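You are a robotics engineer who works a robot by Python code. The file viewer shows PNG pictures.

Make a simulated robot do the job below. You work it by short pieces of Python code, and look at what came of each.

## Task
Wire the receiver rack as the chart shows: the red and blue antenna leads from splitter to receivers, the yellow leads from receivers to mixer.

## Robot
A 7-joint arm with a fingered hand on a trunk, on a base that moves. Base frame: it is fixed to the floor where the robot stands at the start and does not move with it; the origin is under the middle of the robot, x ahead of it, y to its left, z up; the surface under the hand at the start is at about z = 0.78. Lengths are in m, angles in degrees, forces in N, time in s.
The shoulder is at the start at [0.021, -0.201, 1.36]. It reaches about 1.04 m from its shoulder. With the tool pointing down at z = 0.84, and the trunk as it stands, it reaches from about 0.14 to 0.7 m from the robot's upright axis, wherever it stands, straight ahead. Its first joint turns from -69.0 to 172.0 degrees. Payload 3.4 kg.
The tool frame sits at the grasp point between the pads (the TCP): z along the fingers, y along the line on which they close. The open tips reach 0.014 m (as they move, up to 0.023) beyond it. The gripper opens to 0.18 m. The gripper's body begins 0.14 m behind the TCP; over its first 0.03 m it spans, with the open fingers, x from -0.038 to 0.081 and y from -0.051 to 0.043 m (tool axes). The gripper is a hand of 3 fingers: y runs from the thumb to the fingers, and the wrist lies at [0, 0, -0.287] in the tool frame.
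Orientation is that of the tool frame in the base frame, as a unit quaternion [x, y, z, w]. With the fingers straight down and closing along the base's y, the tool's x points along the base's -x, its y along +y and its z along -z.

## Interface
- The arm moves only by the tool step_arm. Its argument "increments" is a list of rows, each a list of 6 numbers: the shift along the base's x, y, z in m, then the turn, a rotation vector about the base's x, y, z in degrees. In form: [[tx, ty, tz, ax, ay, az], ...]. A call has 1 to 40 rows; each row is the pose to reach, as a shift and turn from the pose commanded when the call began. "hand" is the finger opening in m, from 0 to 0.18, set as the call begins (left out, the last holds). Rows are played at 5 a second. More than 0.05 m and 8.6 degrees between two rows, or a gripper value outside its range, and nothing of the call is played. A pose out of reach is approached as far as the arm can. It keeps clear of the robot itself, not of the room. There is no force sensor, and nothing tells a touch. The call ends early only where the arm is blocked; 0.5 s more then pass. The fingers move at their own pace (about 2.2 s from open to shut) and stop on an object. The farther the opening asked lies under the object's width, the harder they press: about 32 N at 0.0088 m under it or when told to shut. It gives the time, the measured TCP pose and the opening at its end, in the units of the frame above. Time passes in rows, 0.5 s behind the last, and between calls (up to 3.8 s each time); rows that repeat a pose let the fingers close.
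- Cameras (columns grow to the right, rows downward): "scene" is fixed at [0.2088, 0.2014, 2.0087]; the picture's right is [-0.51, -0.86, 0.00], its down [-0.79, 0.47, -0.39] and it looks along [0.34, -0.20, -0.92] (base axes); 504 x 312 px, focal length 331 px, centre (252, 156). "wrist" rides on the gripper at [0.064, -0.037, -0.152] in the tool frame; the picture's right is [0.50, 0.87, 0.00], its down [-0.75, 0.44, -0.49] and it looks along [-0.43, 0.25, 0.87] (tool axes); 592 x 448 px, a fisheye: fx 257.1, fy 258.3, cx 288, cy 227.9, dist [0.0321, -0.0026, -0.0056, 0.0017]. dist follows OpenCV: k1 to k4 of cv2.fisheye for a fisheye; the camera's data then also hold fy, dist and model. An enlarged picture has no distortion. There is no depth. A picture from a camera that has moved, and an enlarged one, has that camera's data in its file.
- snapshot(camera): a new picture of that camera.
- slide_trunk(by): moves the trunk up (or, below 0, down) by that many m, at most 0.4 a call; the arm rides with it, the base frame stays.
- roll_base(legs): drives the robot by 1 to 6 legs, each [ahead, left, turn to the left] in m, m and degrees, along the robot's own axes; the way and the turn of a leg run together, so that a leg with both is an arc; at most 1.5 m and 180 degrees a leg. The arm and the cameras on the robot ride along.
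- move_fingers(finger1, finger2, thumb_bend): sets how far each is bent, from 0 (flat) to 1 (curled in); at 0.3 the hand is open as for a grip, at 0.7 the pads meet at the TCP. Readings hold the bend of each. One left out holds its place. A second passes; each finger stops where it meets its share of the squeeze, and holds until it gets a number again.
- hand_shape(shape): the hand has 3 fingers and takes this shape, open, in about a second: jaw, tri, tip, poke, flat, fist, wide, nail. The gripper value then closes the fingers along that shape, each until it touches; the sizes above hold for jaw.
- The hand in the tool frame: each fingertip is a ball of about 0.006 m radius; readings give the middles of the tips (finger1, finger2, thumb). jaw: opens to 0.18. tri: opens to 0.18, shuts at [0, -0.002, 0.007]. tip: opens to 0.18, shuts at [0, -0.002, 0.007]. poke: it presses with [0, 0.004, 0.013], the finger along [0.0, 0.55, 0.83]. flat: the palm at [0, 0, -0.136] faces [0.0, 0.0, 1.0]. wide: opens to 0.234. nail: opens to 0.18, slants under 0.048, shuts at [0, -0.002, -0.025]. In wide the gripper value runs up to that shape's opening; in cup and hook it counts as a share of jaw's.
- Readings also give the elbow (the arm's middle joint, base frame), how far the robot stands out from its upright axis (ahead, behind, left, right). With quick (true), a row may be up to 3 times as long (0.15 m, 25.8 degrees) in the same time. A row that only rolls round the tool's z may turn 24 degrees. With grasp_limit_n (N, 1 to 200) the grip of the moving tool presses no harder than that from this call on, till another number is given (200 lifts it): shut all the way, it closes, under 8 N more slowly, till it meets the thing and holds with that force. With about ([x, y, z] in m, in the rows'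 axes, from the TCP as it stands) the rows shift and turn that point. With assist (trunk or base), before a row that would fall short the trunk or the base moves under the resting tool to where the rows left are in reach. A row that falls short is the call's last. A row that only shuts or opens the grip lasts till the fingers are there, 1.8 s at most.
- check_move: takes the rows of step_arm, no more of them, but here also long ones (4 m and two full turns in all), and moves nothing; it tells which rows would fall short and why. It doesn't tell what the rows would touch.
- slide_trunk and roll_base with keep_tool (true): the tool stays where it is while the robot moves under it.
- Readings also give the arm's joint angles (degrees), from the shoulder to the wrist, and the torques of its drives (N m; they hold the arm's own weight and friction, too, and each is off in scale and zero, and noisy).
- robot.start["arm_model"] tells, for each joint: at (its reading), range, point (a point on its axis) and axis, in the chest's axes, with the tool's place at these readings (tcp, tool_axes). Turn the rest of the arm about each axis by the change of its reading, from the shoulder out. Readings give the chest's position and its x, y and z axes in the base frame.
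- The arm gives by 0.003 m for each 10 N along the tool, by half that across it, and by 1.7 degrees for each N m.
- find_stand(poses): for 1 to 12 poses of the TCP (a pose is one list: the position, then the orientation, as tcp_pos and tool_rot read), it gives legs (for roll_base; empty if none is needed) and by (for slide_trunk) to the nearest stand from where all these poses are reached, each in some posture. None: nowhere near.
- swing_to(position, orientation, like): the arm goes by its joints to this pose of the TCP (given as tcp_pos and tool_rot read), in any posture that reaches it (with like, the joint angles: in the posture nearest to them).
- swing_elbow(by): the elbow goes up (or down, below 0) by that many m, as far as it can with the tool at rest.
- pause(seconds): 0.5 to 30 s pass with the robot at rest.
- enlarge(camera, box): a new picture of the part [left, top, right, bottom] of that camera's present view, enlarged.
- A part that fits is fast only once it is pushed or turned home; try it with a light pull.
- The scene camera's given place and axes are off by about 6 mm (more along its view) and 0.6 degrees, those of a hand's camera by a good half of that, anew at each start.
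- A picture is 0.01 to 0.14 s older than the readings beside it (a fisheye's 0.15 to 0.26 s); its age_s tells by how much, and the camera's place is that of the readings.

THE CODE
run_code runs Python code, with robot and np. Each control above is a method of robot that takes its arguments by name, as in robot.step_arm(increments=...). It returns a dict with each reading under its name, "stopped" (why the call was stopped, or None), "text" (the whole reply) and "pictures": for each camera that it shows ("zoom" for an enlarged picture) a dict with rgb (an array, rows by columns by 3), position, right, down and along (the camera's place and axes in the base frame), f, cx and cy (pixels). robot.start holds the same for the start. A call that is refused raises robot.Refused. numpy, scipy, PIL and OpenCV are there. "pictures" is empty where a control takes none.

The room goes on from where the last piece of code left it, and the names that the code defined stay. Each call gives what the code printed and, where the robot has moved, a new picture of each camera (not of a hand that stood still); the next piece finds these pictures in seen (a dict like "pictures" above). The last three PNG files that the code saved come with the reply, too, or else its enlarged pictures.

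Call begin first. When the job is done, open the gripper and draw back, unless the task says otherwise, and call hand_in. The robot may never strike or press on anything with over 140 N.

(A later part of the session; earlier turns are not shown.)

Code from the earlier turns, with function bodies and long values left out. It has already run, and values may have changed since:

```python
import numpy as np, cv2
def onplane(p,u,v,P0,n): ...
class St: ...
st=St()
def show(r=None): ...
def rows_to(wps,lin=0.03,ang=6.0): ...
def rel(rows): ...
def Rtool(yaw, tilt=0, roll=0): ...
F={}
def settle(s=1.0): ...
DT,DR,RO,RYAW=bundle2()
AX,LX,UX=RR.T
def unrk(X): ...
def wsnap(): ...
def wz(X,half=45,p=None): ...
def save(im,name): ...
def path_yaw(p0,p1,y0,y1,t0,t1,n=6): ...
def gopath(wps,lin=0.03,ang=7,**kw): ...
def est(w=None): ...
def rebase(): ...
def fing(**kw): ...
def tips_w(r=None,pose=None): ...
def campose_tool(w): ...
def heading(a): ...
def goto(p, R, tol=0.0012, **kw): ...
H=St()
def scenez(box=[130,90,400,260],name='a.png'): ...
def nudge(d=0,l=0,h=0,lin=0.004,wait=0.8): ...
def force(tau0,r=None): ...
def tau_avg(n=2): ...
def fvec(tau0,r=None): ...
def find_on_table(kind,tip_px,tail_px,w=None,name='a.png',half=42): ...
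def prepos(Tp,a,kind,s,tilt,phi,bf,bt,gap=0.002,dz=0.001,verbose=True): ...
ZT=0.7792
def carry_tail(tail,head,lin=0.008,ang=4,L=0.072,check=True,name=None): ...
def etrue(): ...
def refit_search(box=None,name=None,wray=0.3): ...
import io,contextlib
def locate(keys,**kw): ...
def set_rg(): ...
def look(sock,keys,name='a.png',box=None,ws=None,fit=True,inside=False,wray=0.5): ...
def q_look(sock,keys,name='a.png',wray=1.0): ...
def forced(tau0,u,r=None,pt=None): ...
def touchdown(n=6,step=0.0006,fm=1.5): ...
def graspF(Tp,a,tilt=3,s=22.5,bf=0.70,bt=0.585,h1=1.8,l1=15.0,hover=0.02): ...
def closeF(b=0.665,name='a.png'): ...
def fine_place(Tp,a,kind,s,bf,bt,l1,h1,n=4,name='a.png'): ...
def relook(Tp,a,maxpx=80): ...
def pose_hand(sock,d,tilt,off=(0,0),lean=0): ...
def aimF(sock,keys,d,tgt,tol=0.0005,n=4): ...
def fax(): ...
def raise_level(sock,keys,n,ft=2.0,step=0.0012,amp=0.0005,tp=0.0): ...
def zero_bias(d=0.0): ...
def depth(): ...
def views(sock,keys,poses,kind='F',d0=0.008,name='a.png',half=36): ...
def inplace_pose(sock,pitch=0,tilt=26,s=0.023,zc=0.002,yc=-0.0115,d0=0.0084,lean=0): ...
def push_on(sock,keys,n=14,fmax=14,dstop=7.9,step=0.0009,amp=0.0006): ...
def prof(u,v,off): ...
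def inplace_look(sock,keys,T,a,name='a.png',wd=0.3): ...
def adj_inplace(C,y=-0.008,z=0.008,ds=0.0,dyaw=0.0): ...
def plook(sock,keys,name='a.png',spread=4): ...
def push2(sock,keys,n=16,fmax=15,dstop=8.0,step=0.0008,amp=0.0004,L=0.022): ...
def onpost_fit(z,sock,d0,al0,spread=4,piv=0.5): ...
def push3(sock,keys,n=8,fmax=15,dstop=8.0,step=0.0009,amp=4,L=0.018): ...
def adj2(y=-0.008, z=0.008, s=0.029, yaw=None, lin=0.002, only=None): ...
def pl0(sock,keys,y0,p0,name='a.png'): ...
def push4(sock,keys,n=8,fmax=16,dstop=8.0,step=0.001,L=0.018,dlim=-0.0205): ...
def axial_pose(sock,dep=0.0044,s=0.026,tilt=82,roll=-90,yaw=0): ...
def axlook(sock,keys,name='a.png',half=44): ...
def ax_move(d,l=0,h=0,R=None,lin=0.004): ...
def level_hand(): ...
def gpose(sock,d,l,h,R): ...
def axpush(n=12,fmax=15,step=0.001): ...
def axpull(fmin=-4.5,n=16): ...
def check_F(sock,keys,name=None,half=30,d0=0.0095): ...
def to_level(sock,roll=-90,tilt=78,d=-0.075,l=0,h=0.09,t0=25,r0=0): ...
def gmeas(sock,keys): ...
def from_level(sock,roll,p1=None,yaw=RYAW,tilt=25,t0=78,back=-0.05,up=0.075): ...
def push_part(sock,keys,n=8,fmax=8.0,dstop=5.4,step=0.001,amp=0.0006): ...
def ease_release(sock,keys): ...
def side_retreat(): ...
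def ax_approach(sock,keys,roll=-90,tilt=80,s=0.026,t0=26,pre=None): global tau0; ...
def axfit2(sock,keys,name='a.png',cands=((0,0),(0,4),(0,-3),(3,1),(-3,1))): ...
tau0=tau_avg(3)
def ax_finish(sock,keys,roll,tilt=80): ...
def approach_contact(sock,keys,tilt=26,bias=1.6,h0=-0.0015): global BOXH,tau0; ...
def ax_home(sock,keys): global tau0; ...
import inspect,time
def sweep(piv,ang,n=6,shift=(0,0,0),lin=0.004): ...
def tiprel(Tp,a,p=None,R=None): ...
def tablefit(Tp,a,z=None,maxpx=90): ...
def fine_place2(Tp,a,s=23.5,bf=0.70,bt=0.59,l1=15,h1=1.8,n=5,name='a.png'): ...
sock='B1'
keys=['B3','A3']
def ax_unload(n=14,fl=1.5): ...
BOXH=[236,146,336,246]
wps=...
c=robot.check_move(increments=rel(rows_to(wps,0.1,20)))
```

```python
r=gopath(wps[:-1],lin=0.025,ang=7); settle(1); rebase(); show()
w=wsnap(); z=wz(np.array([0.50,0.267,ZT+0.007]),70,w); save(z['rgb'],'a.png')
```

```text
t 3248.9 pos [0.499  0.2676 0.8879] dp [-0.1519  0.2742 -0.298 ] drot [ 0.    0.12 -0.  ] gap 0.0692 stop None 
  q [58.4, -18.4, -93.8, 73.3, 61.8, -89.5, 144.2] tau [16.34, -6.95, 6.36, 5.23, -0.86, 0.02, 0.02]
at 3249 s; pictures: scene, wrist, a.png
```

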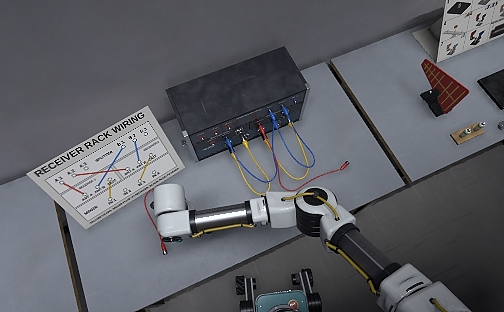

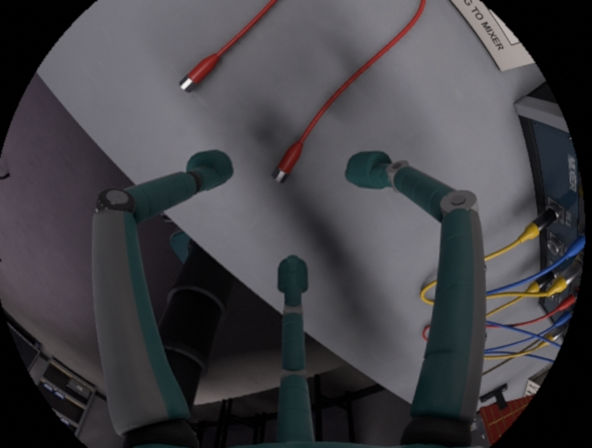

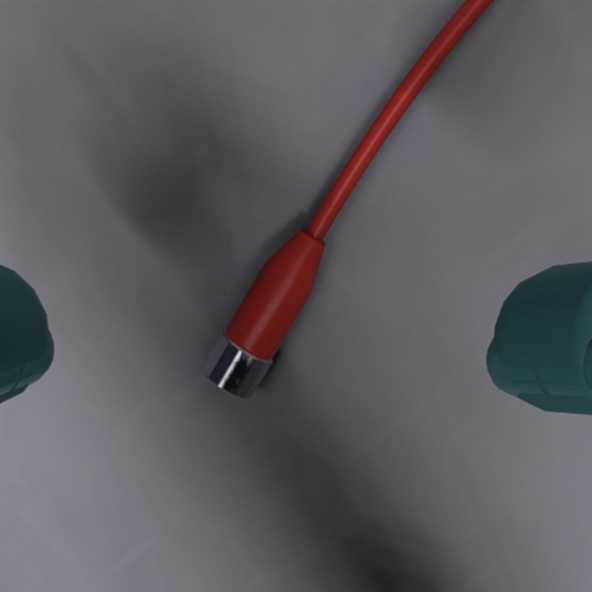

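```python
def graspF2(Tp,a,tilt=3,s=24,bf=0.70,bt=0.59,h1=1.8,hover=0.02):
    pg,Rg=prepos(Tp,a,'F',s/1000,tilt,0,bf,bt,gap=0.003)
    goto(pg+[0,0,hover],Rg,lin=0.015); rebase()
    Tp,a=fine_place2(Tp,a,s=s,bf=bf,bt=bt,h1=h1,n=6,name='b.png'); print((tips_w()[:,2]-ZT)*1000); return Tp,a
Tp,a=find_on_table('F',(279,180),(301,143),w,None,half=36); print(Tp,heading(a))
fing(finger1=0.70,finger2=0.70,thumb_bend=0.59)
Tp,a=graspF2(Tp,a)
print(Tp, heading(a))
```

```text
fit tip [0.4762 0.2682 0.786 ] head -166.8 pitch 1.8 n 109 med 0.28 sd [0.12 0.08 0.27 0.07 0.31]
[0.4762 0.2682 0.786 ] -166.7867026947015
bend [0.69, 0.7, 0.59] gap 0.021 tips [[7.5, 4.0, 8.0], [-6.4, 4.2, 8.2], [0.9, -32.2, 6.5]]
  tips (s,l,h) [[30.2, 16.5, 22.8], [19.0, 16.5, 23.4], [24.7, -18.5, 23.0]] head -166.6 dyaw 0.3 z 0.7868 sc 89
  tips (s,l,h) [[30.3, 14.9, 5.4], [19.1, 14.8, 5.9], [24.9, -20.2, 5.6]] head -166.5 dyaw 0.4 z 0.7865 sc 82
  tips (s,l,h) [[30.7, 15.0, 4.9], [19.4, 15.0, 5.5], [25.0, -20.0, 5.1]] head -166.8 dyaw -0.0 z 0.7865 sc 60
  tips (s,l,h) [[28.0, 15.4, 0.7], [16.8, 15.4, 1.3], [22.6, -19.6, 0.9]] head -166.6 dyaw 0.3 z 0.7867 sc 62
  tips (s,l,h) [[29.9, 14.9, 2.1], [18.6, 14.9, 2.7], [24.4, -20.1, 2.2]] head -166.5 dyaw 0.3 z 0.7869 sc 62
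[ 8.4217 10.2219  9.1625]
[0.475  0.2692 0.7869] -166.49074385405035
at 3260 s; pictures: scene, wrist, b.png
```

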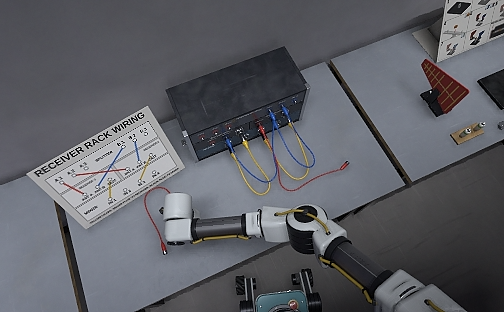

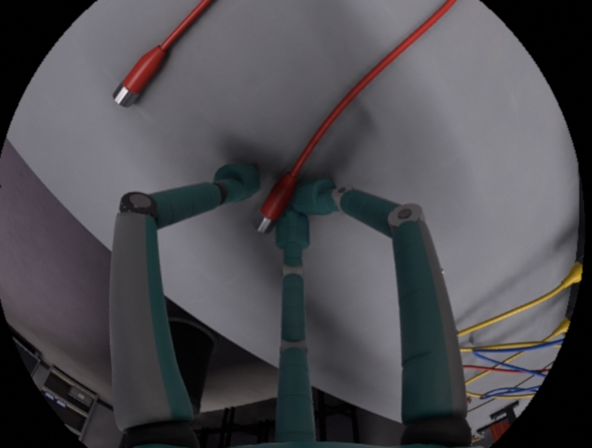

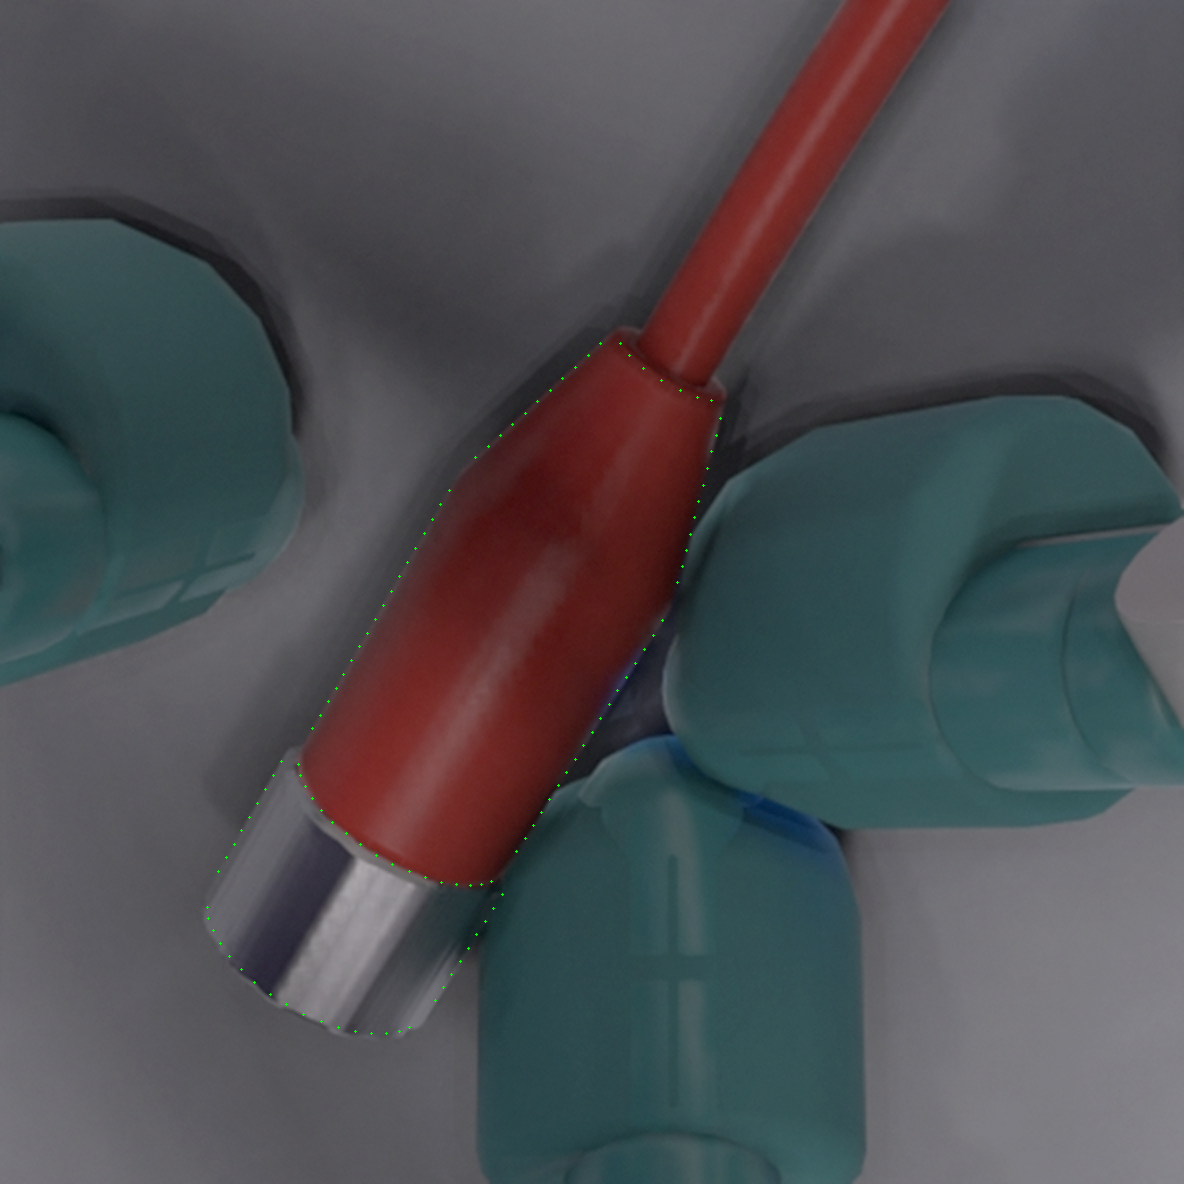

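```python
closeF(0.65)
ok=carry_tail([0.495,0.22,ZT+0.06],-145,L=0.044,lin=0.008)
scenez([130,130,330,270],'c.png'); print(ok)
```

```text
bend [0.7, 0.7, 0.61] gap 0.0156 tips [[5.5, 2.6, 7.0], [-6.0, 2.2, 5.8], [0.2, -26.5, 7.3]]
bend [0.7, 0.69, 0.65] gap 0.0085 tips [[4.4, 3.8, 8.0], [-6.3, 4.0, 8.1], [-0.4, -17.8, 8.2]]
[0.7, 0.7, 0.65] [[0.0044, 0.0038, 0.008], [-0.0063, 0.004, 0.0081], [0.0013, -0.0188, 0.008]]
  score 52 in tool: tip [-24.6  -8.1  11.2] axis [-1.    -0.005  0.003] moved [-0.5  3.4  0.3] turned 2.4
  height 14.5 head -167.2 pitch 2.8 z at grip 11.1
  score 48 in tool: tip [-24.1  -8.2  10.7] axis [-1.    -0.     0.019] moved [ 0.5 -0.1 -0.5] turned 1.0
  bend [0.7, 0.7, 0.65] 0.0085 q [ 59.  -9. -98.  82.  61. -86. 125.]
True
at 3272 s; pictures: scene, wrist, a.png, c.png
```

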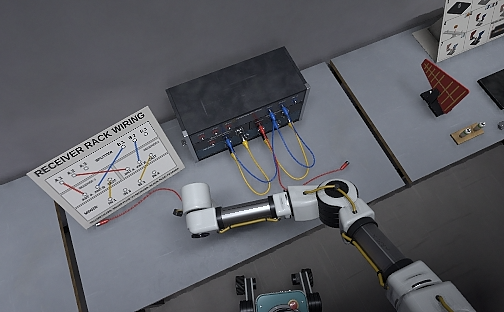

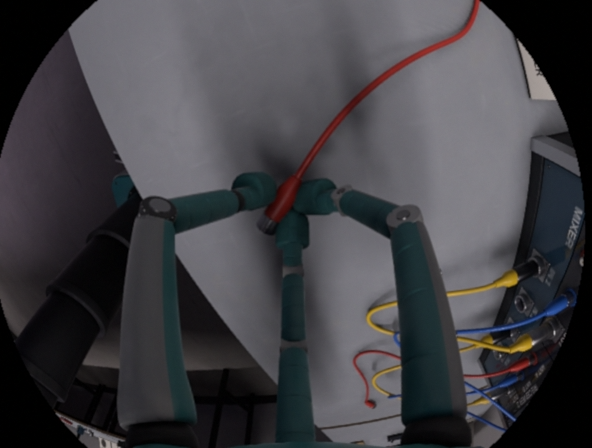

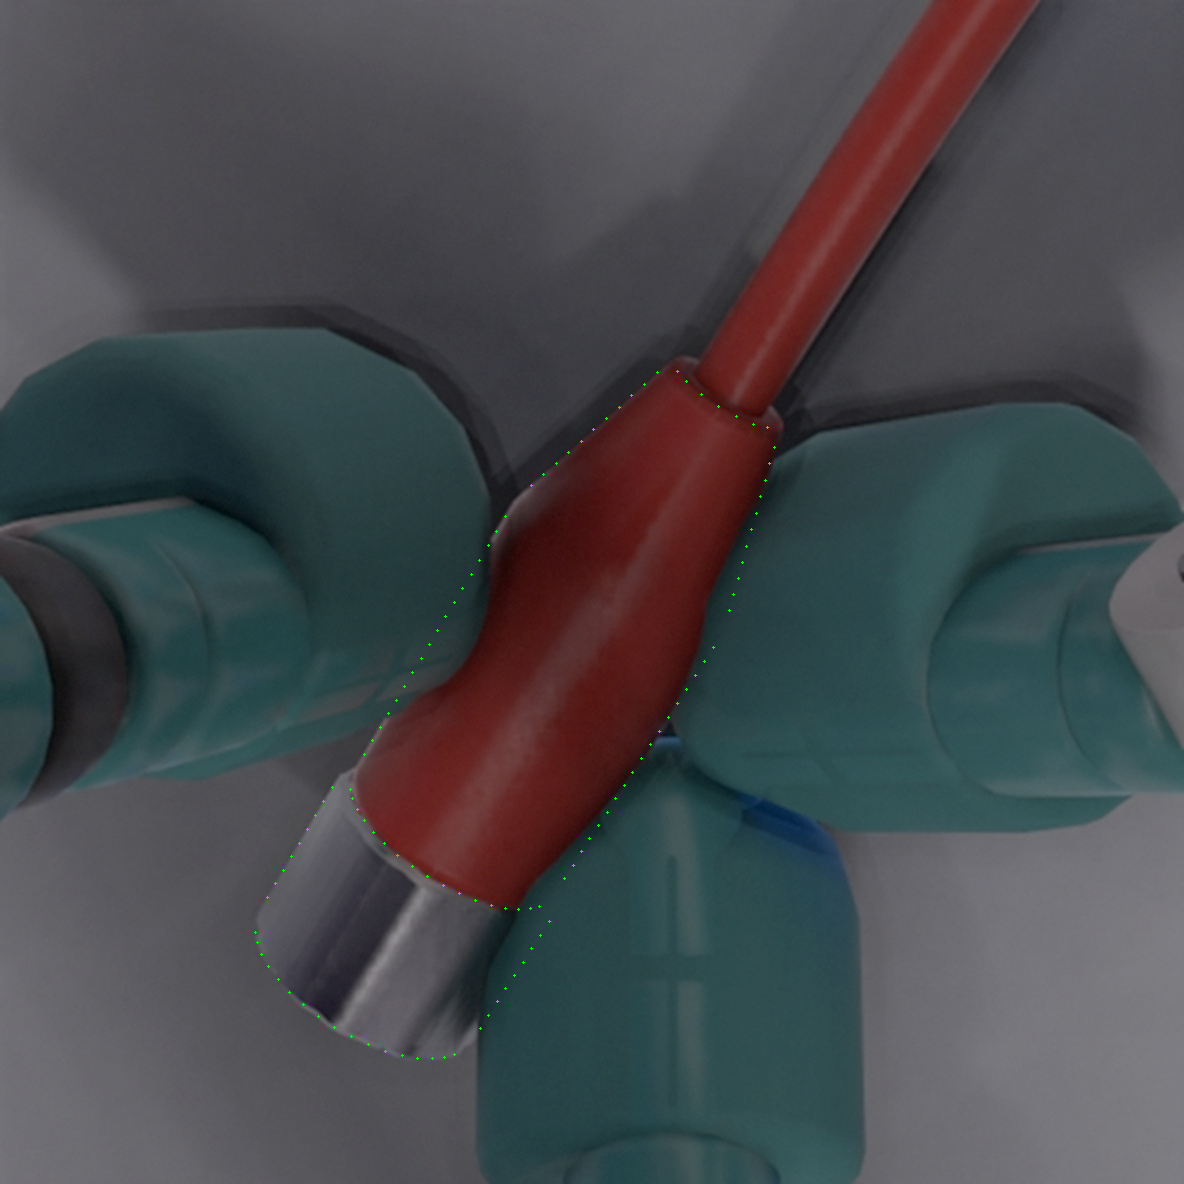

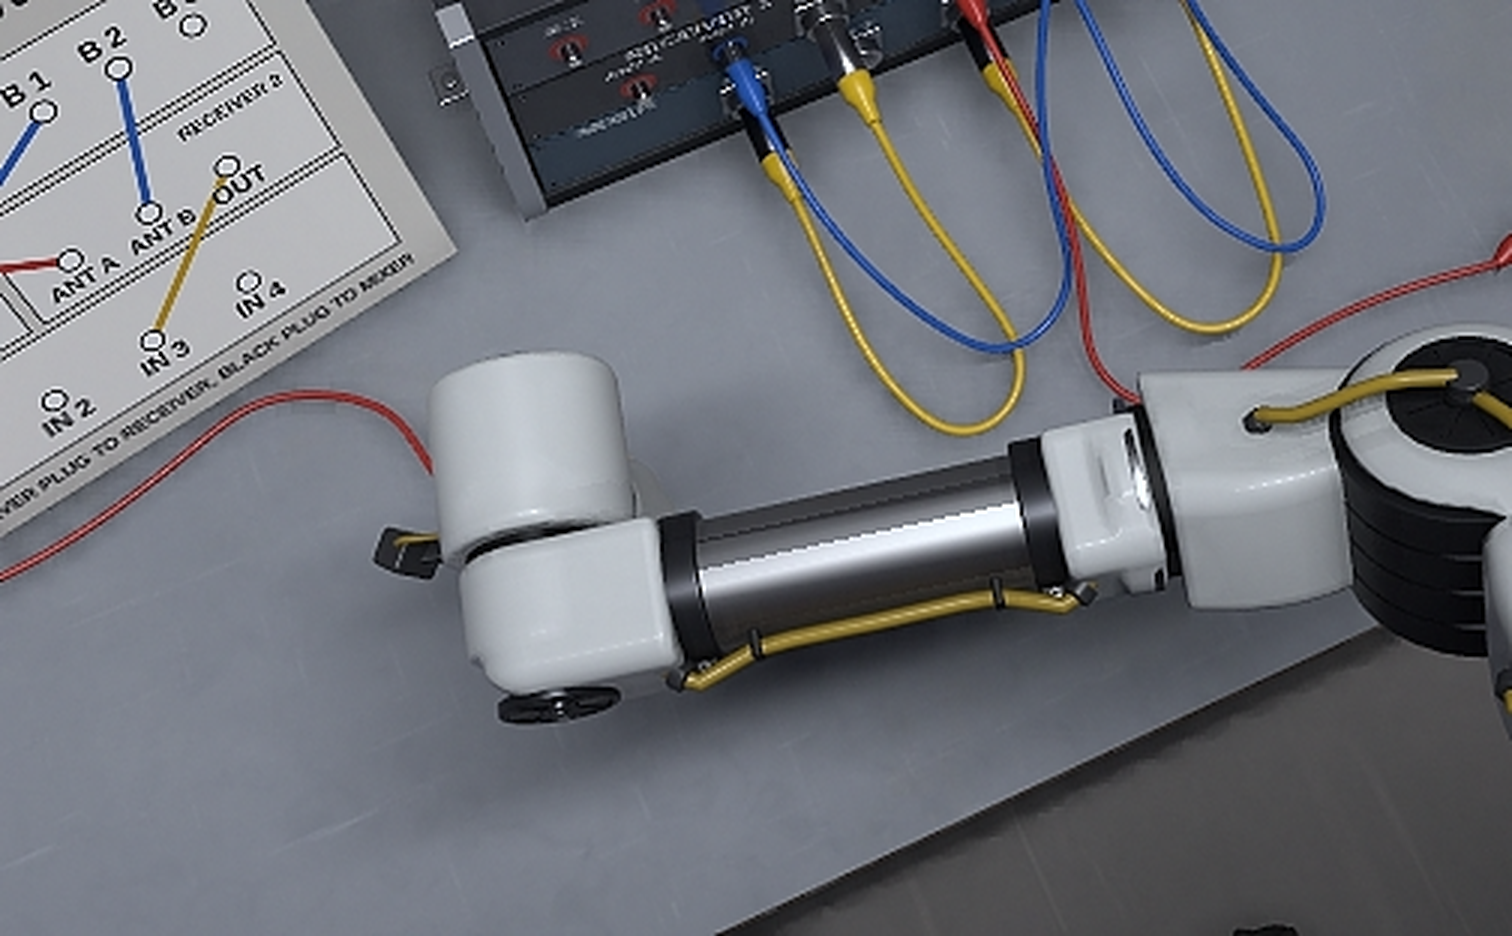

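```python
ok=carry_tail([0.52,0.16,ZT+0.11],-105,L=0.044,lin=0.006,ang=3)
scenez([60,130,300,290],'b.png')
if ok: ok=carry_tail([0.57,0.12,ZT+0.135],-65,L=0.044,lin=0.006,ang=3)
scenez([60,130,300,290],'c.png'); print(ok)
```

```text
score 55 in tool: tip [-24.5  -8.4  10.4] axis [-1.    -0.017 -0.016] moved [-0.3 -0.3 -0.3] turned 2.2
  bend [0.7, 0.7, 0.65] 0.0085 q [ 68.  -4. -98.  86.  68. -84.  83.]
  score 56 in tool: tip [-24.4  -8.6  10.1] axis [-0.999 -0.024 -0.026] moved [ 0.  -0.2 -0.4] turned 0.7
  bend [0.7, 0.7, 0.65] 0.0085 q [ 74.  -5. -99.  76.  73. -80.  34.]
True
at 3281 s; pictures: scene, wrist, b.png, c.png
```

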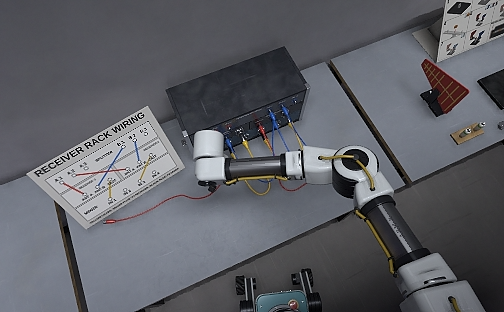

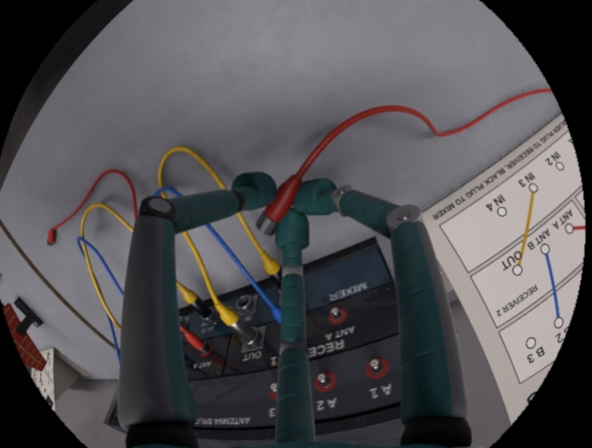

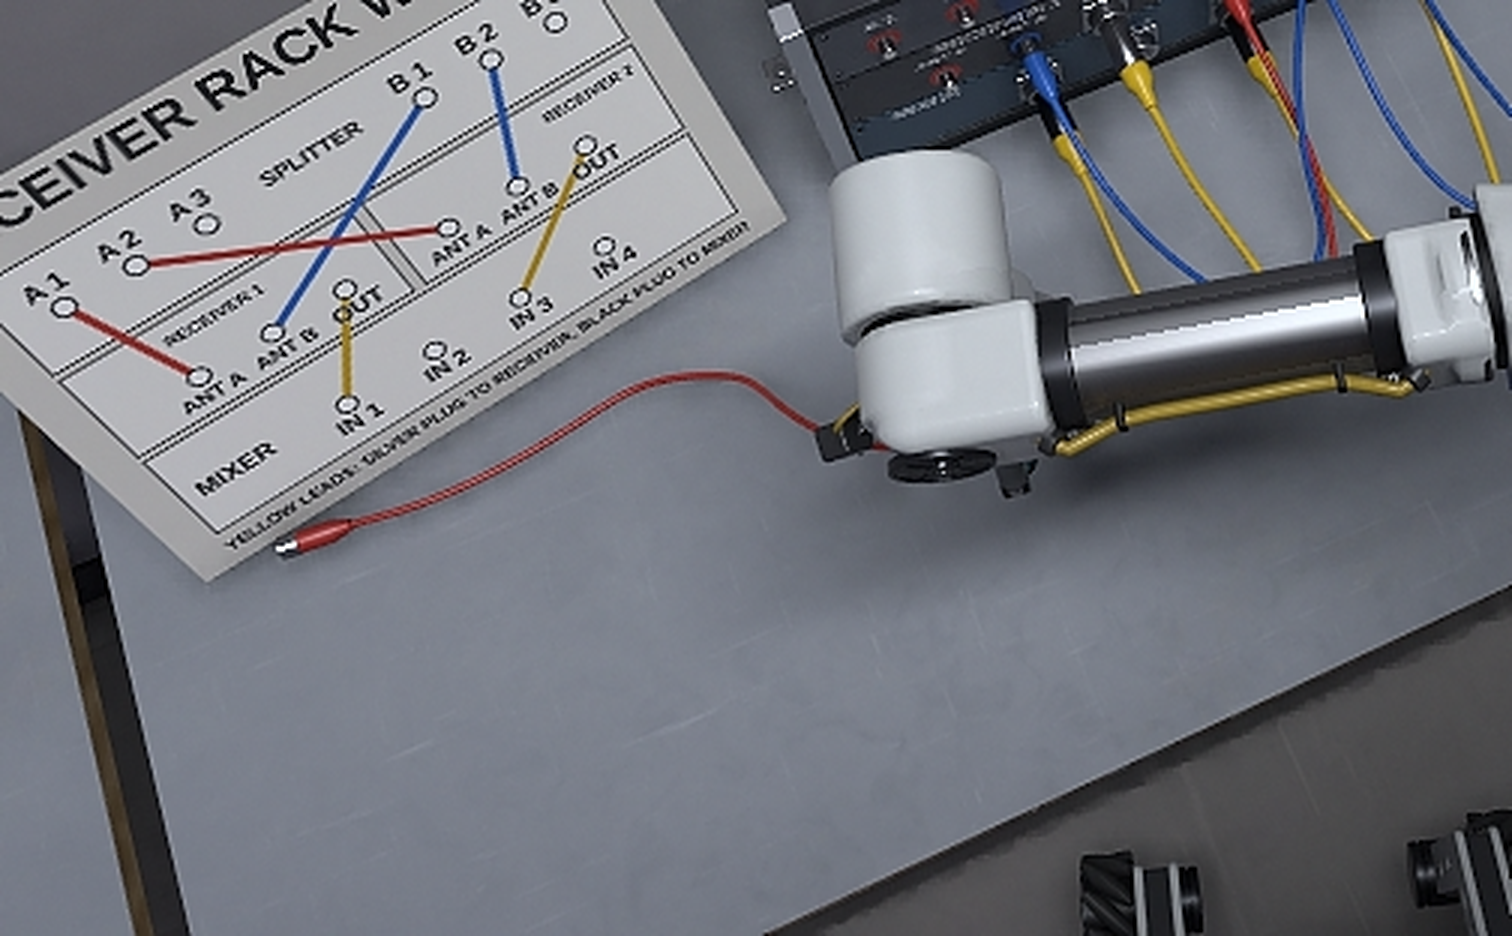

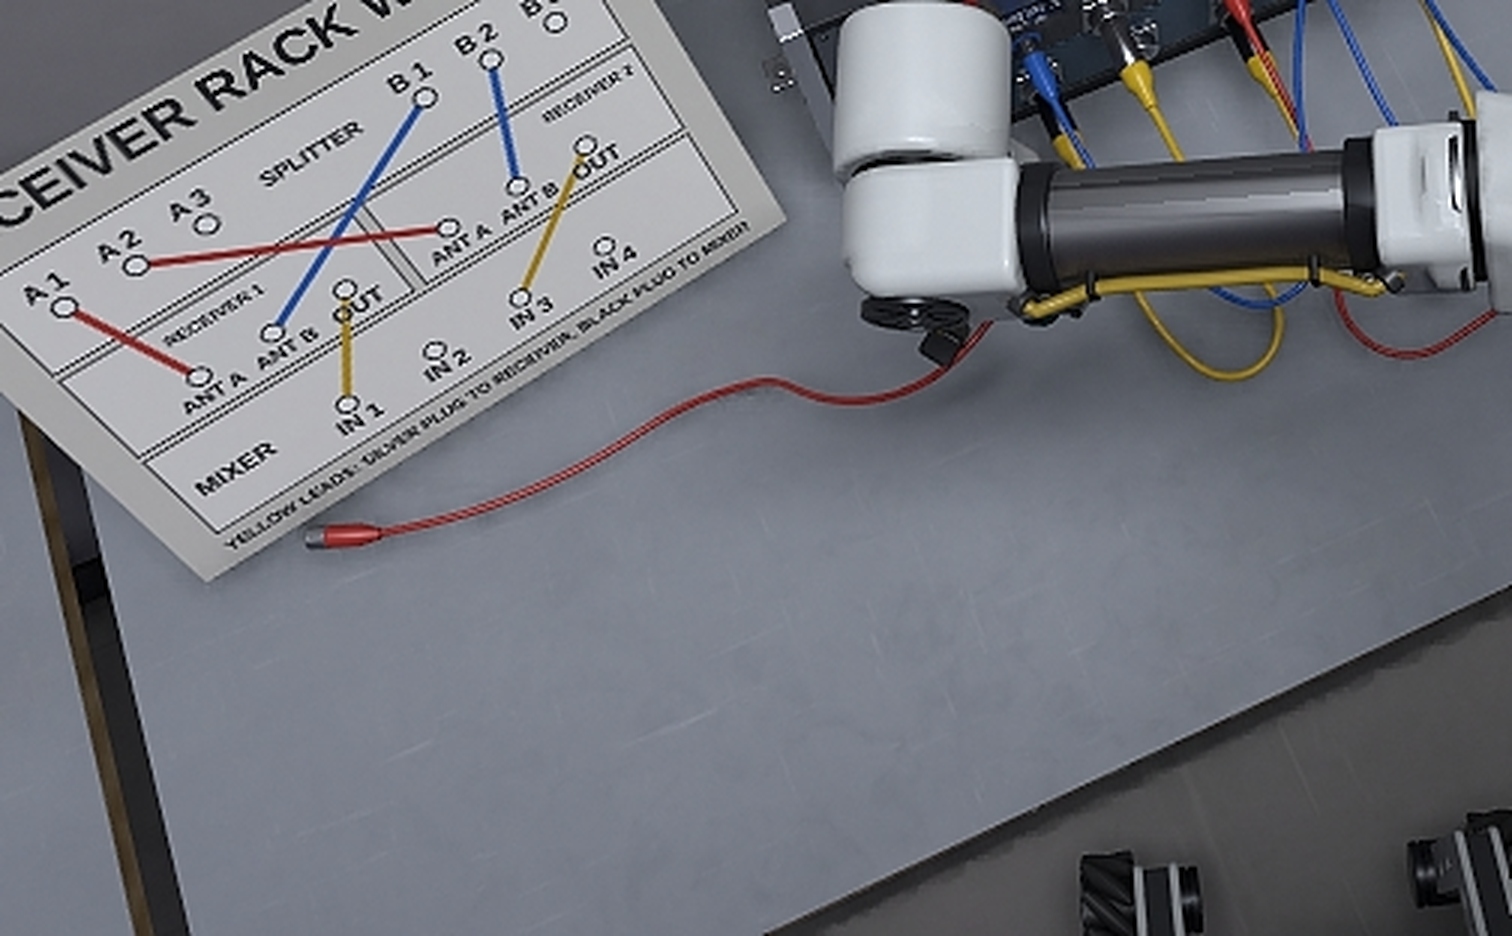

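```python
ok=carry_tail([0.48,0.10,ZT+0.12],-95,L=0.044,lin=0.007,ang=3,check=False)
ok=carry_tail([0.405,0.04,ZT+0.11],-105,L=0.044,lin=0.006,ang=3)
z=scenez([60,130,300,290],'c.png'); print(ok)
```

```text
score 61 in tool: tip [-24.5  -8.6  10. ] axis [-0.999 -0.024 -0.036] moved [-0.  -0.  -0.1] turned 0.5
  bend [0.7, 0.7, 0.65] 0.0085 q [  68.   20. -102.  116.   63.  -85.   88.]
True
at 3289 s; pictures: scene, wrist, c.png
```

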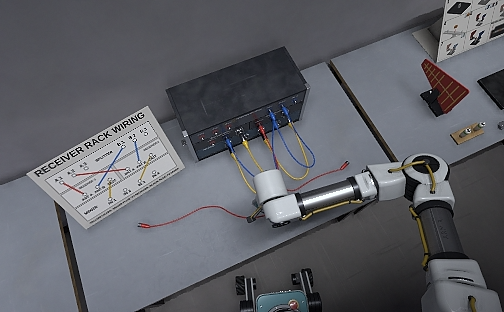

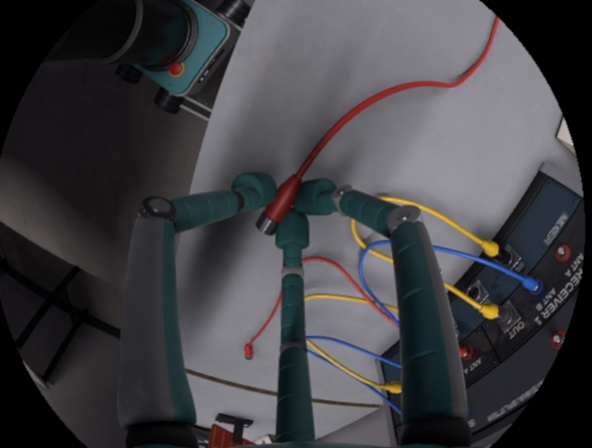

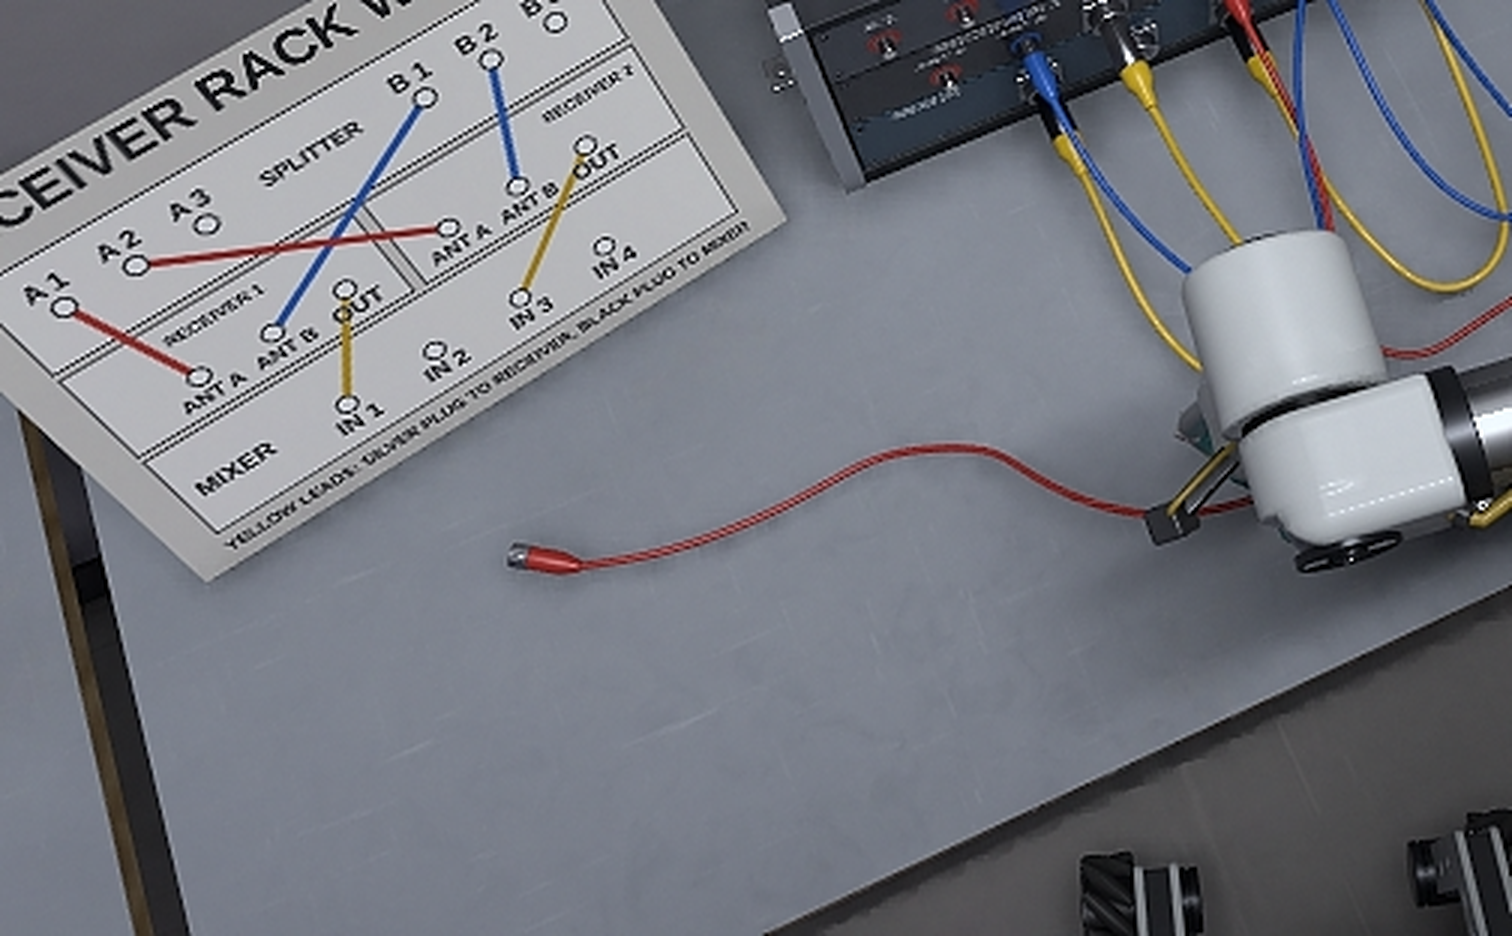

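```python
sock='R1A'
ok=carry_tail([0.45,0.04,ZT+0.16],-60,L=0.044,lin=0.007,ang=3,check=False)
ok=carry_tail([0.55,0.07,ZT+0.16],-15,L=0.044,lin=0.007,ang=3)
if ok:
    p,R=pose_hand(sock,-0.045,26,(0.003,0.012)); gopath([(p-AX*0.03+UX*0.02,R),(p,R)],lin=0.008,ang=3); settle(1); rebase(); refit_search(name='a.png')
z=scenez([60,130,300,290],'c.png'); print(ok); show()
```

```text
score 56 in tool: tip [-24.6  -8.9  10. ] axis [-0.998 -0.035 -0.042] moved [-0.1 -0.3  0.1] turned 0.7
  bend [0.7, 0.7, 0.65] 0.0084 q [  80.    3. -102.   88.   78.  -76.  -14.]
  score 47 in tool: tip [-24.4  -9.2  10.5] axis [-0.999 -0.041  0.002] moved [ 0.2 -0.3  0.5] turned 2.6
True
t 3301.2 pos [0.6561 0.0852 0.8964] dp [ 0.1676  0.6831 -0.325 ] drot [-0.05  0.06 -0.02] gap 0.0082 stop None 
  q [74.0, 0.2, -112.7, 82.8, 47.3, -59.5, -8.5] tau [21.29, -2.2, 7.15, 1.48, -0.98, 0.01, 0.08]
at 3301 s; pictures: scene, wrist, a.png, c.png
```

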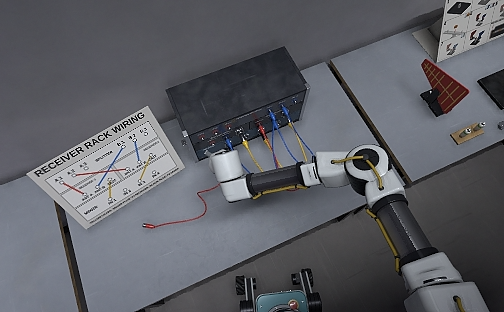

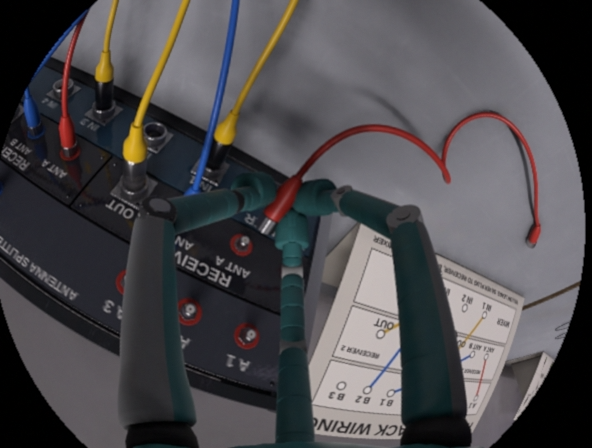

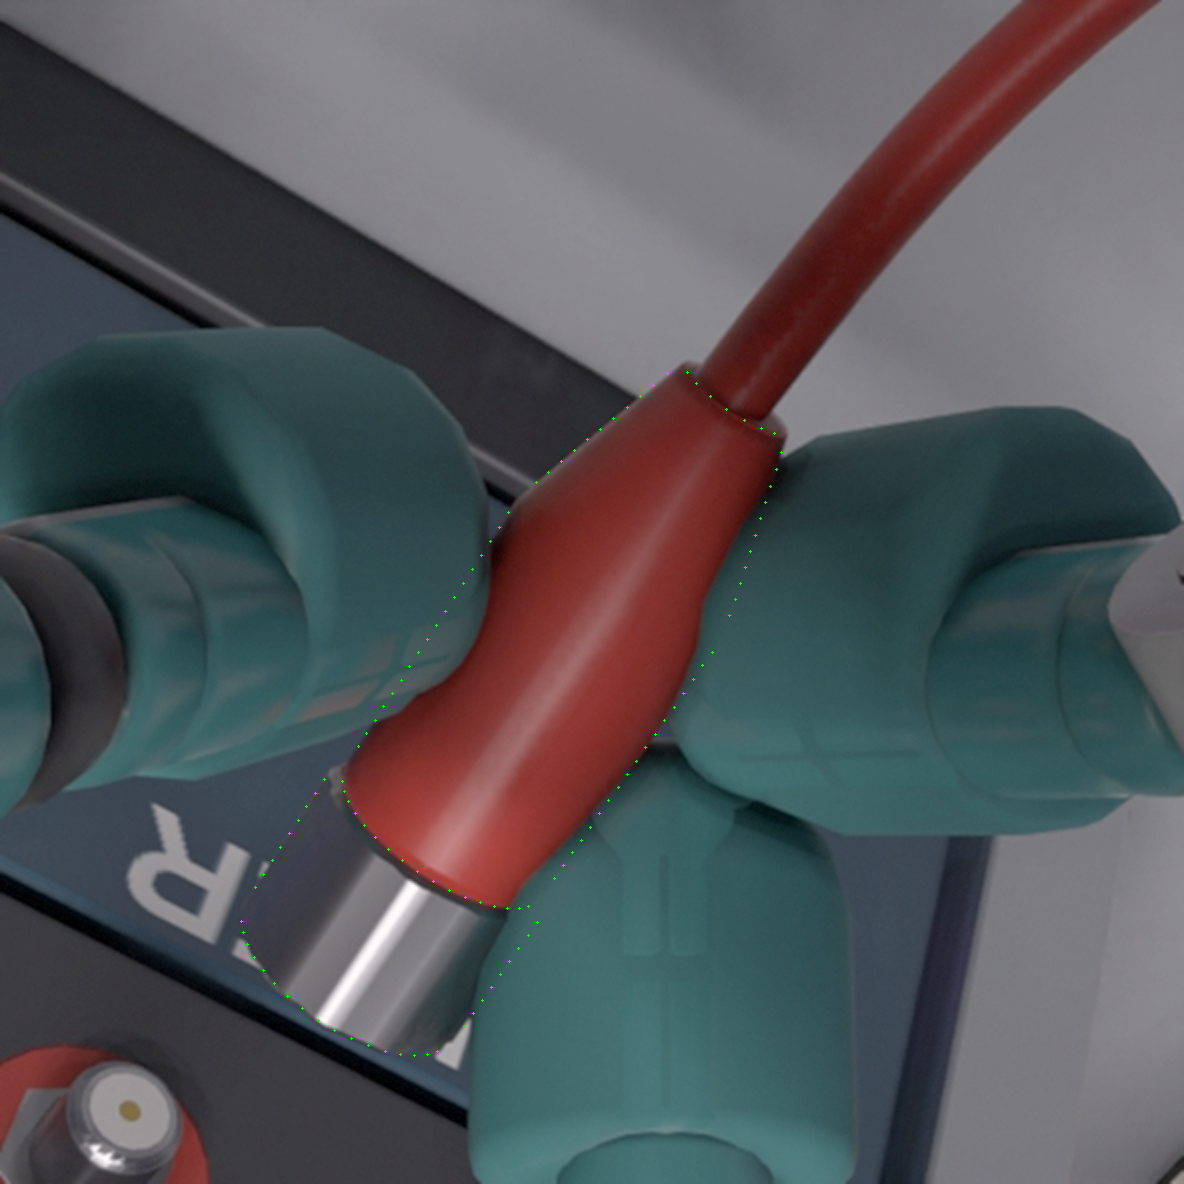

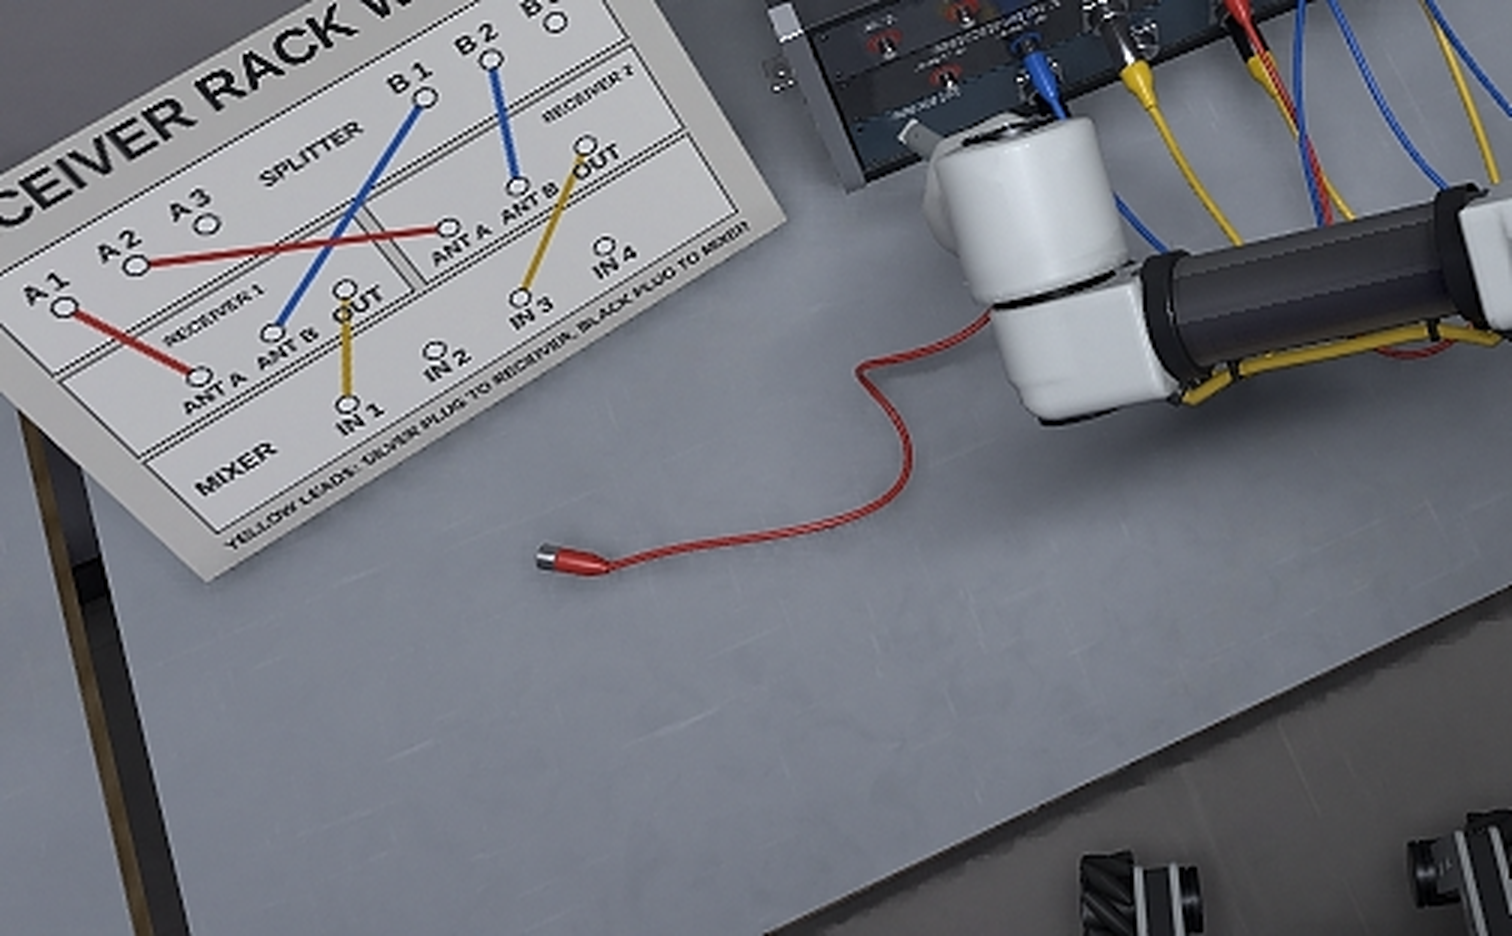

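```python
w=wsnap(); p,R=campose_tool(w)
im=cv2.resize(w['rgb'][140:448,90:500],None,fx=3,fy=3,interpolation=cv2.INTER_CUBIC); save(im,'a.png')
def inplane(u,v,ang):
    e=np.array([np.cos(np.radians(ang)),np.sin(np.radians(ang)),0]); n=np.cross([0,0,1],e)
    X=onplane(w,u,v,p,R.apply(n)); t=R.inv().apply(X-p); return round(t@e*1000,1),round(t[2]*1000,1)
print('thumb',[inplane(u,v,-90) for u,v in [(262,190),(235,198),(200,207),(158,208),(141,208),(135,260),(123,330),(120,400),(160,420)]])
print('f1',[inplane(u,v,30) for u,v in [(310,197),(342,192),(375,203),(405,215),(422,215),(440,270),(458,340),(465,400),(435,425)]])
```

```text
thumb [(np.float64(23.7), np.float64(10.6)), (np.float64(37.3), np.float64(-18.9)), (np.float64(50.1), np.float64(-44.2)), (np.float64(64.4), np.float64(-60.0)), (np.float64(69.7), np.float64(-65.3)), (np.float64(58.0), np.float64(-91.0)), (np.float64(50.0), np.float64(-114.5)), (np.float64(43.7), np.float64(-131.2)), (np.float64(34.3), np.float64(-132.0))]
f1 [(np.float64(12.9), np.float64(11.5)), (np.float64(33.4), np.float64(-5.1)), (np.float64(45.7), np.float64(-34.9)), (np.float64(53.5), np.float64(-55.7)), (np.float64(59.2), np.float64(-61.3)), (np.float64(51.3), np.float64(-91.7)), (np.float64(45.3), np.float64(-116.0)), (np.float64(40.8), np.float64(-131.1)), (np.float64(32.9), np.float64(-133.8))]
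at 3301 s; pictures: a.png
```

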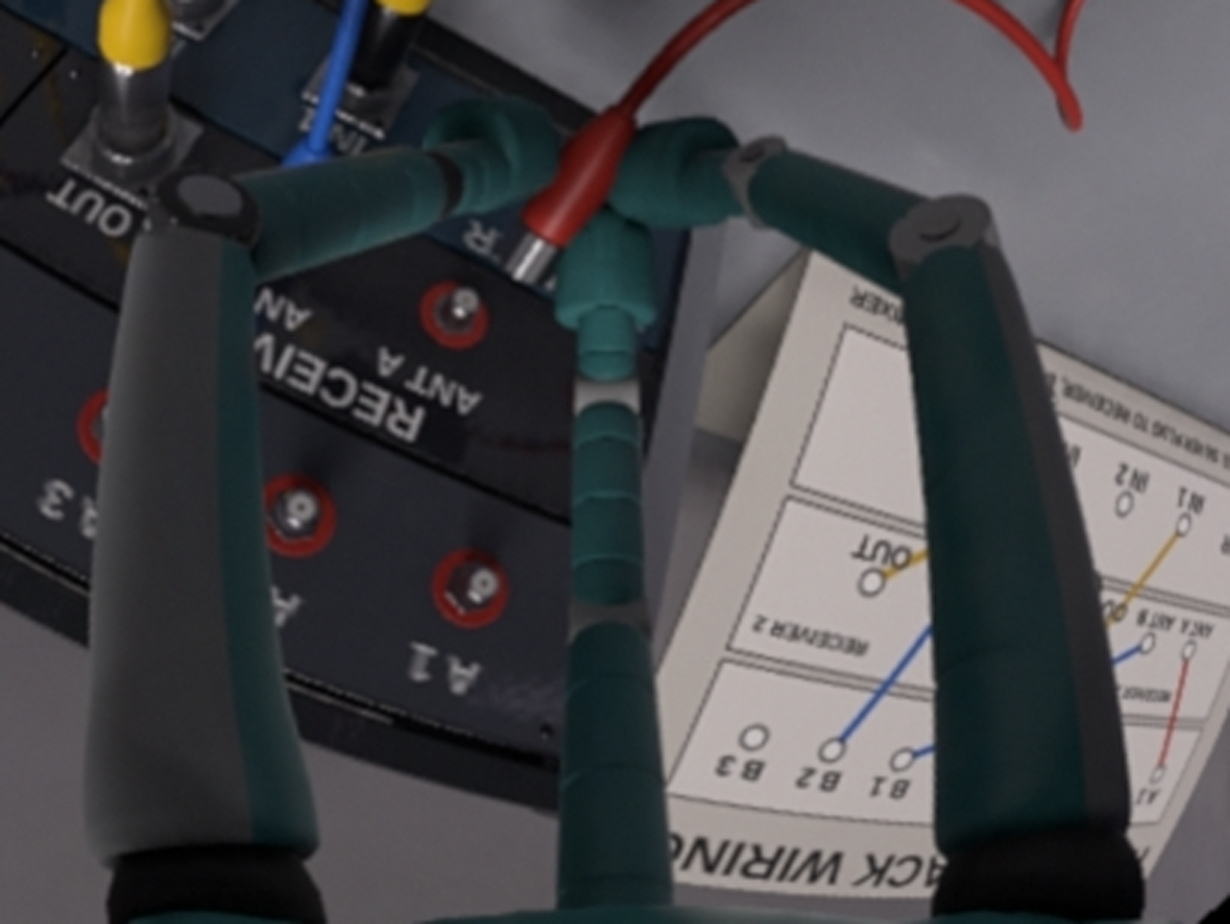

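```python
def approach_contact(sock,keys,tilt=26,bias=1.6,h0=-0.0015,lean=0,k2=None):
    global tau0,BOXH
    BOXH=[232,158,332,258]; H.rg=None; H.bias=bias
    p,R=pose_hand(sock,-0.012,tilt,lean=lean); goto(p,R,lin=0.008,ang=3); rebase()
    with contextlib.redirect_stdout(io.StringIO()): look(sock,keys,None); look(sock,keys,None)
    H.sg=-H.Tt[0]; set_rg(); print(H.loc.strip(),(H.Tt*1000).round(1),H.at.round(3),round(H.rg*1000,2),round(H.sc))
    k2=k2 or [k for k in keys if k!=sock]
    aimF(sock,k2,-0.003,(0,h0),n=3); tau0=tau_avg(3); p0=np.degrees(np.arcsin(H.al[2]))
    for i in range(10):
        e=etrue(); nudge(d=0.001,l=-0.5*e[1] if e[0]<-0.001 else 0,h=0.5*(h0-e[2]) if e[0]<-0.001 else 0,wait=0.5); e,al=q_look(sock,k2)
        if fax()>1.5 or np.degrees(np.arcsin(H.al[2]))>p0+3: break
    return k2
p,R=pose_hand(sock,-0.02,25,lean=6); goto(p,R,lin=0.008,ang=3); rebase()
t=time.time(); cc=locate(['A1','A2','A3','R1A']); print(H.loc,time.time()-t)
```

```text
  cam corr (d,l,h) [0.92 0.85 1.31] {'A1': 0.04, 'A2': 0.02, 'A3': 0.06, 'R1A': 0.03}
 13.11373782157898
at 3303 s; pictures: scene, wrist, 11122_zoom.png, 11123_zoom.png, 11124_zoom.png
```

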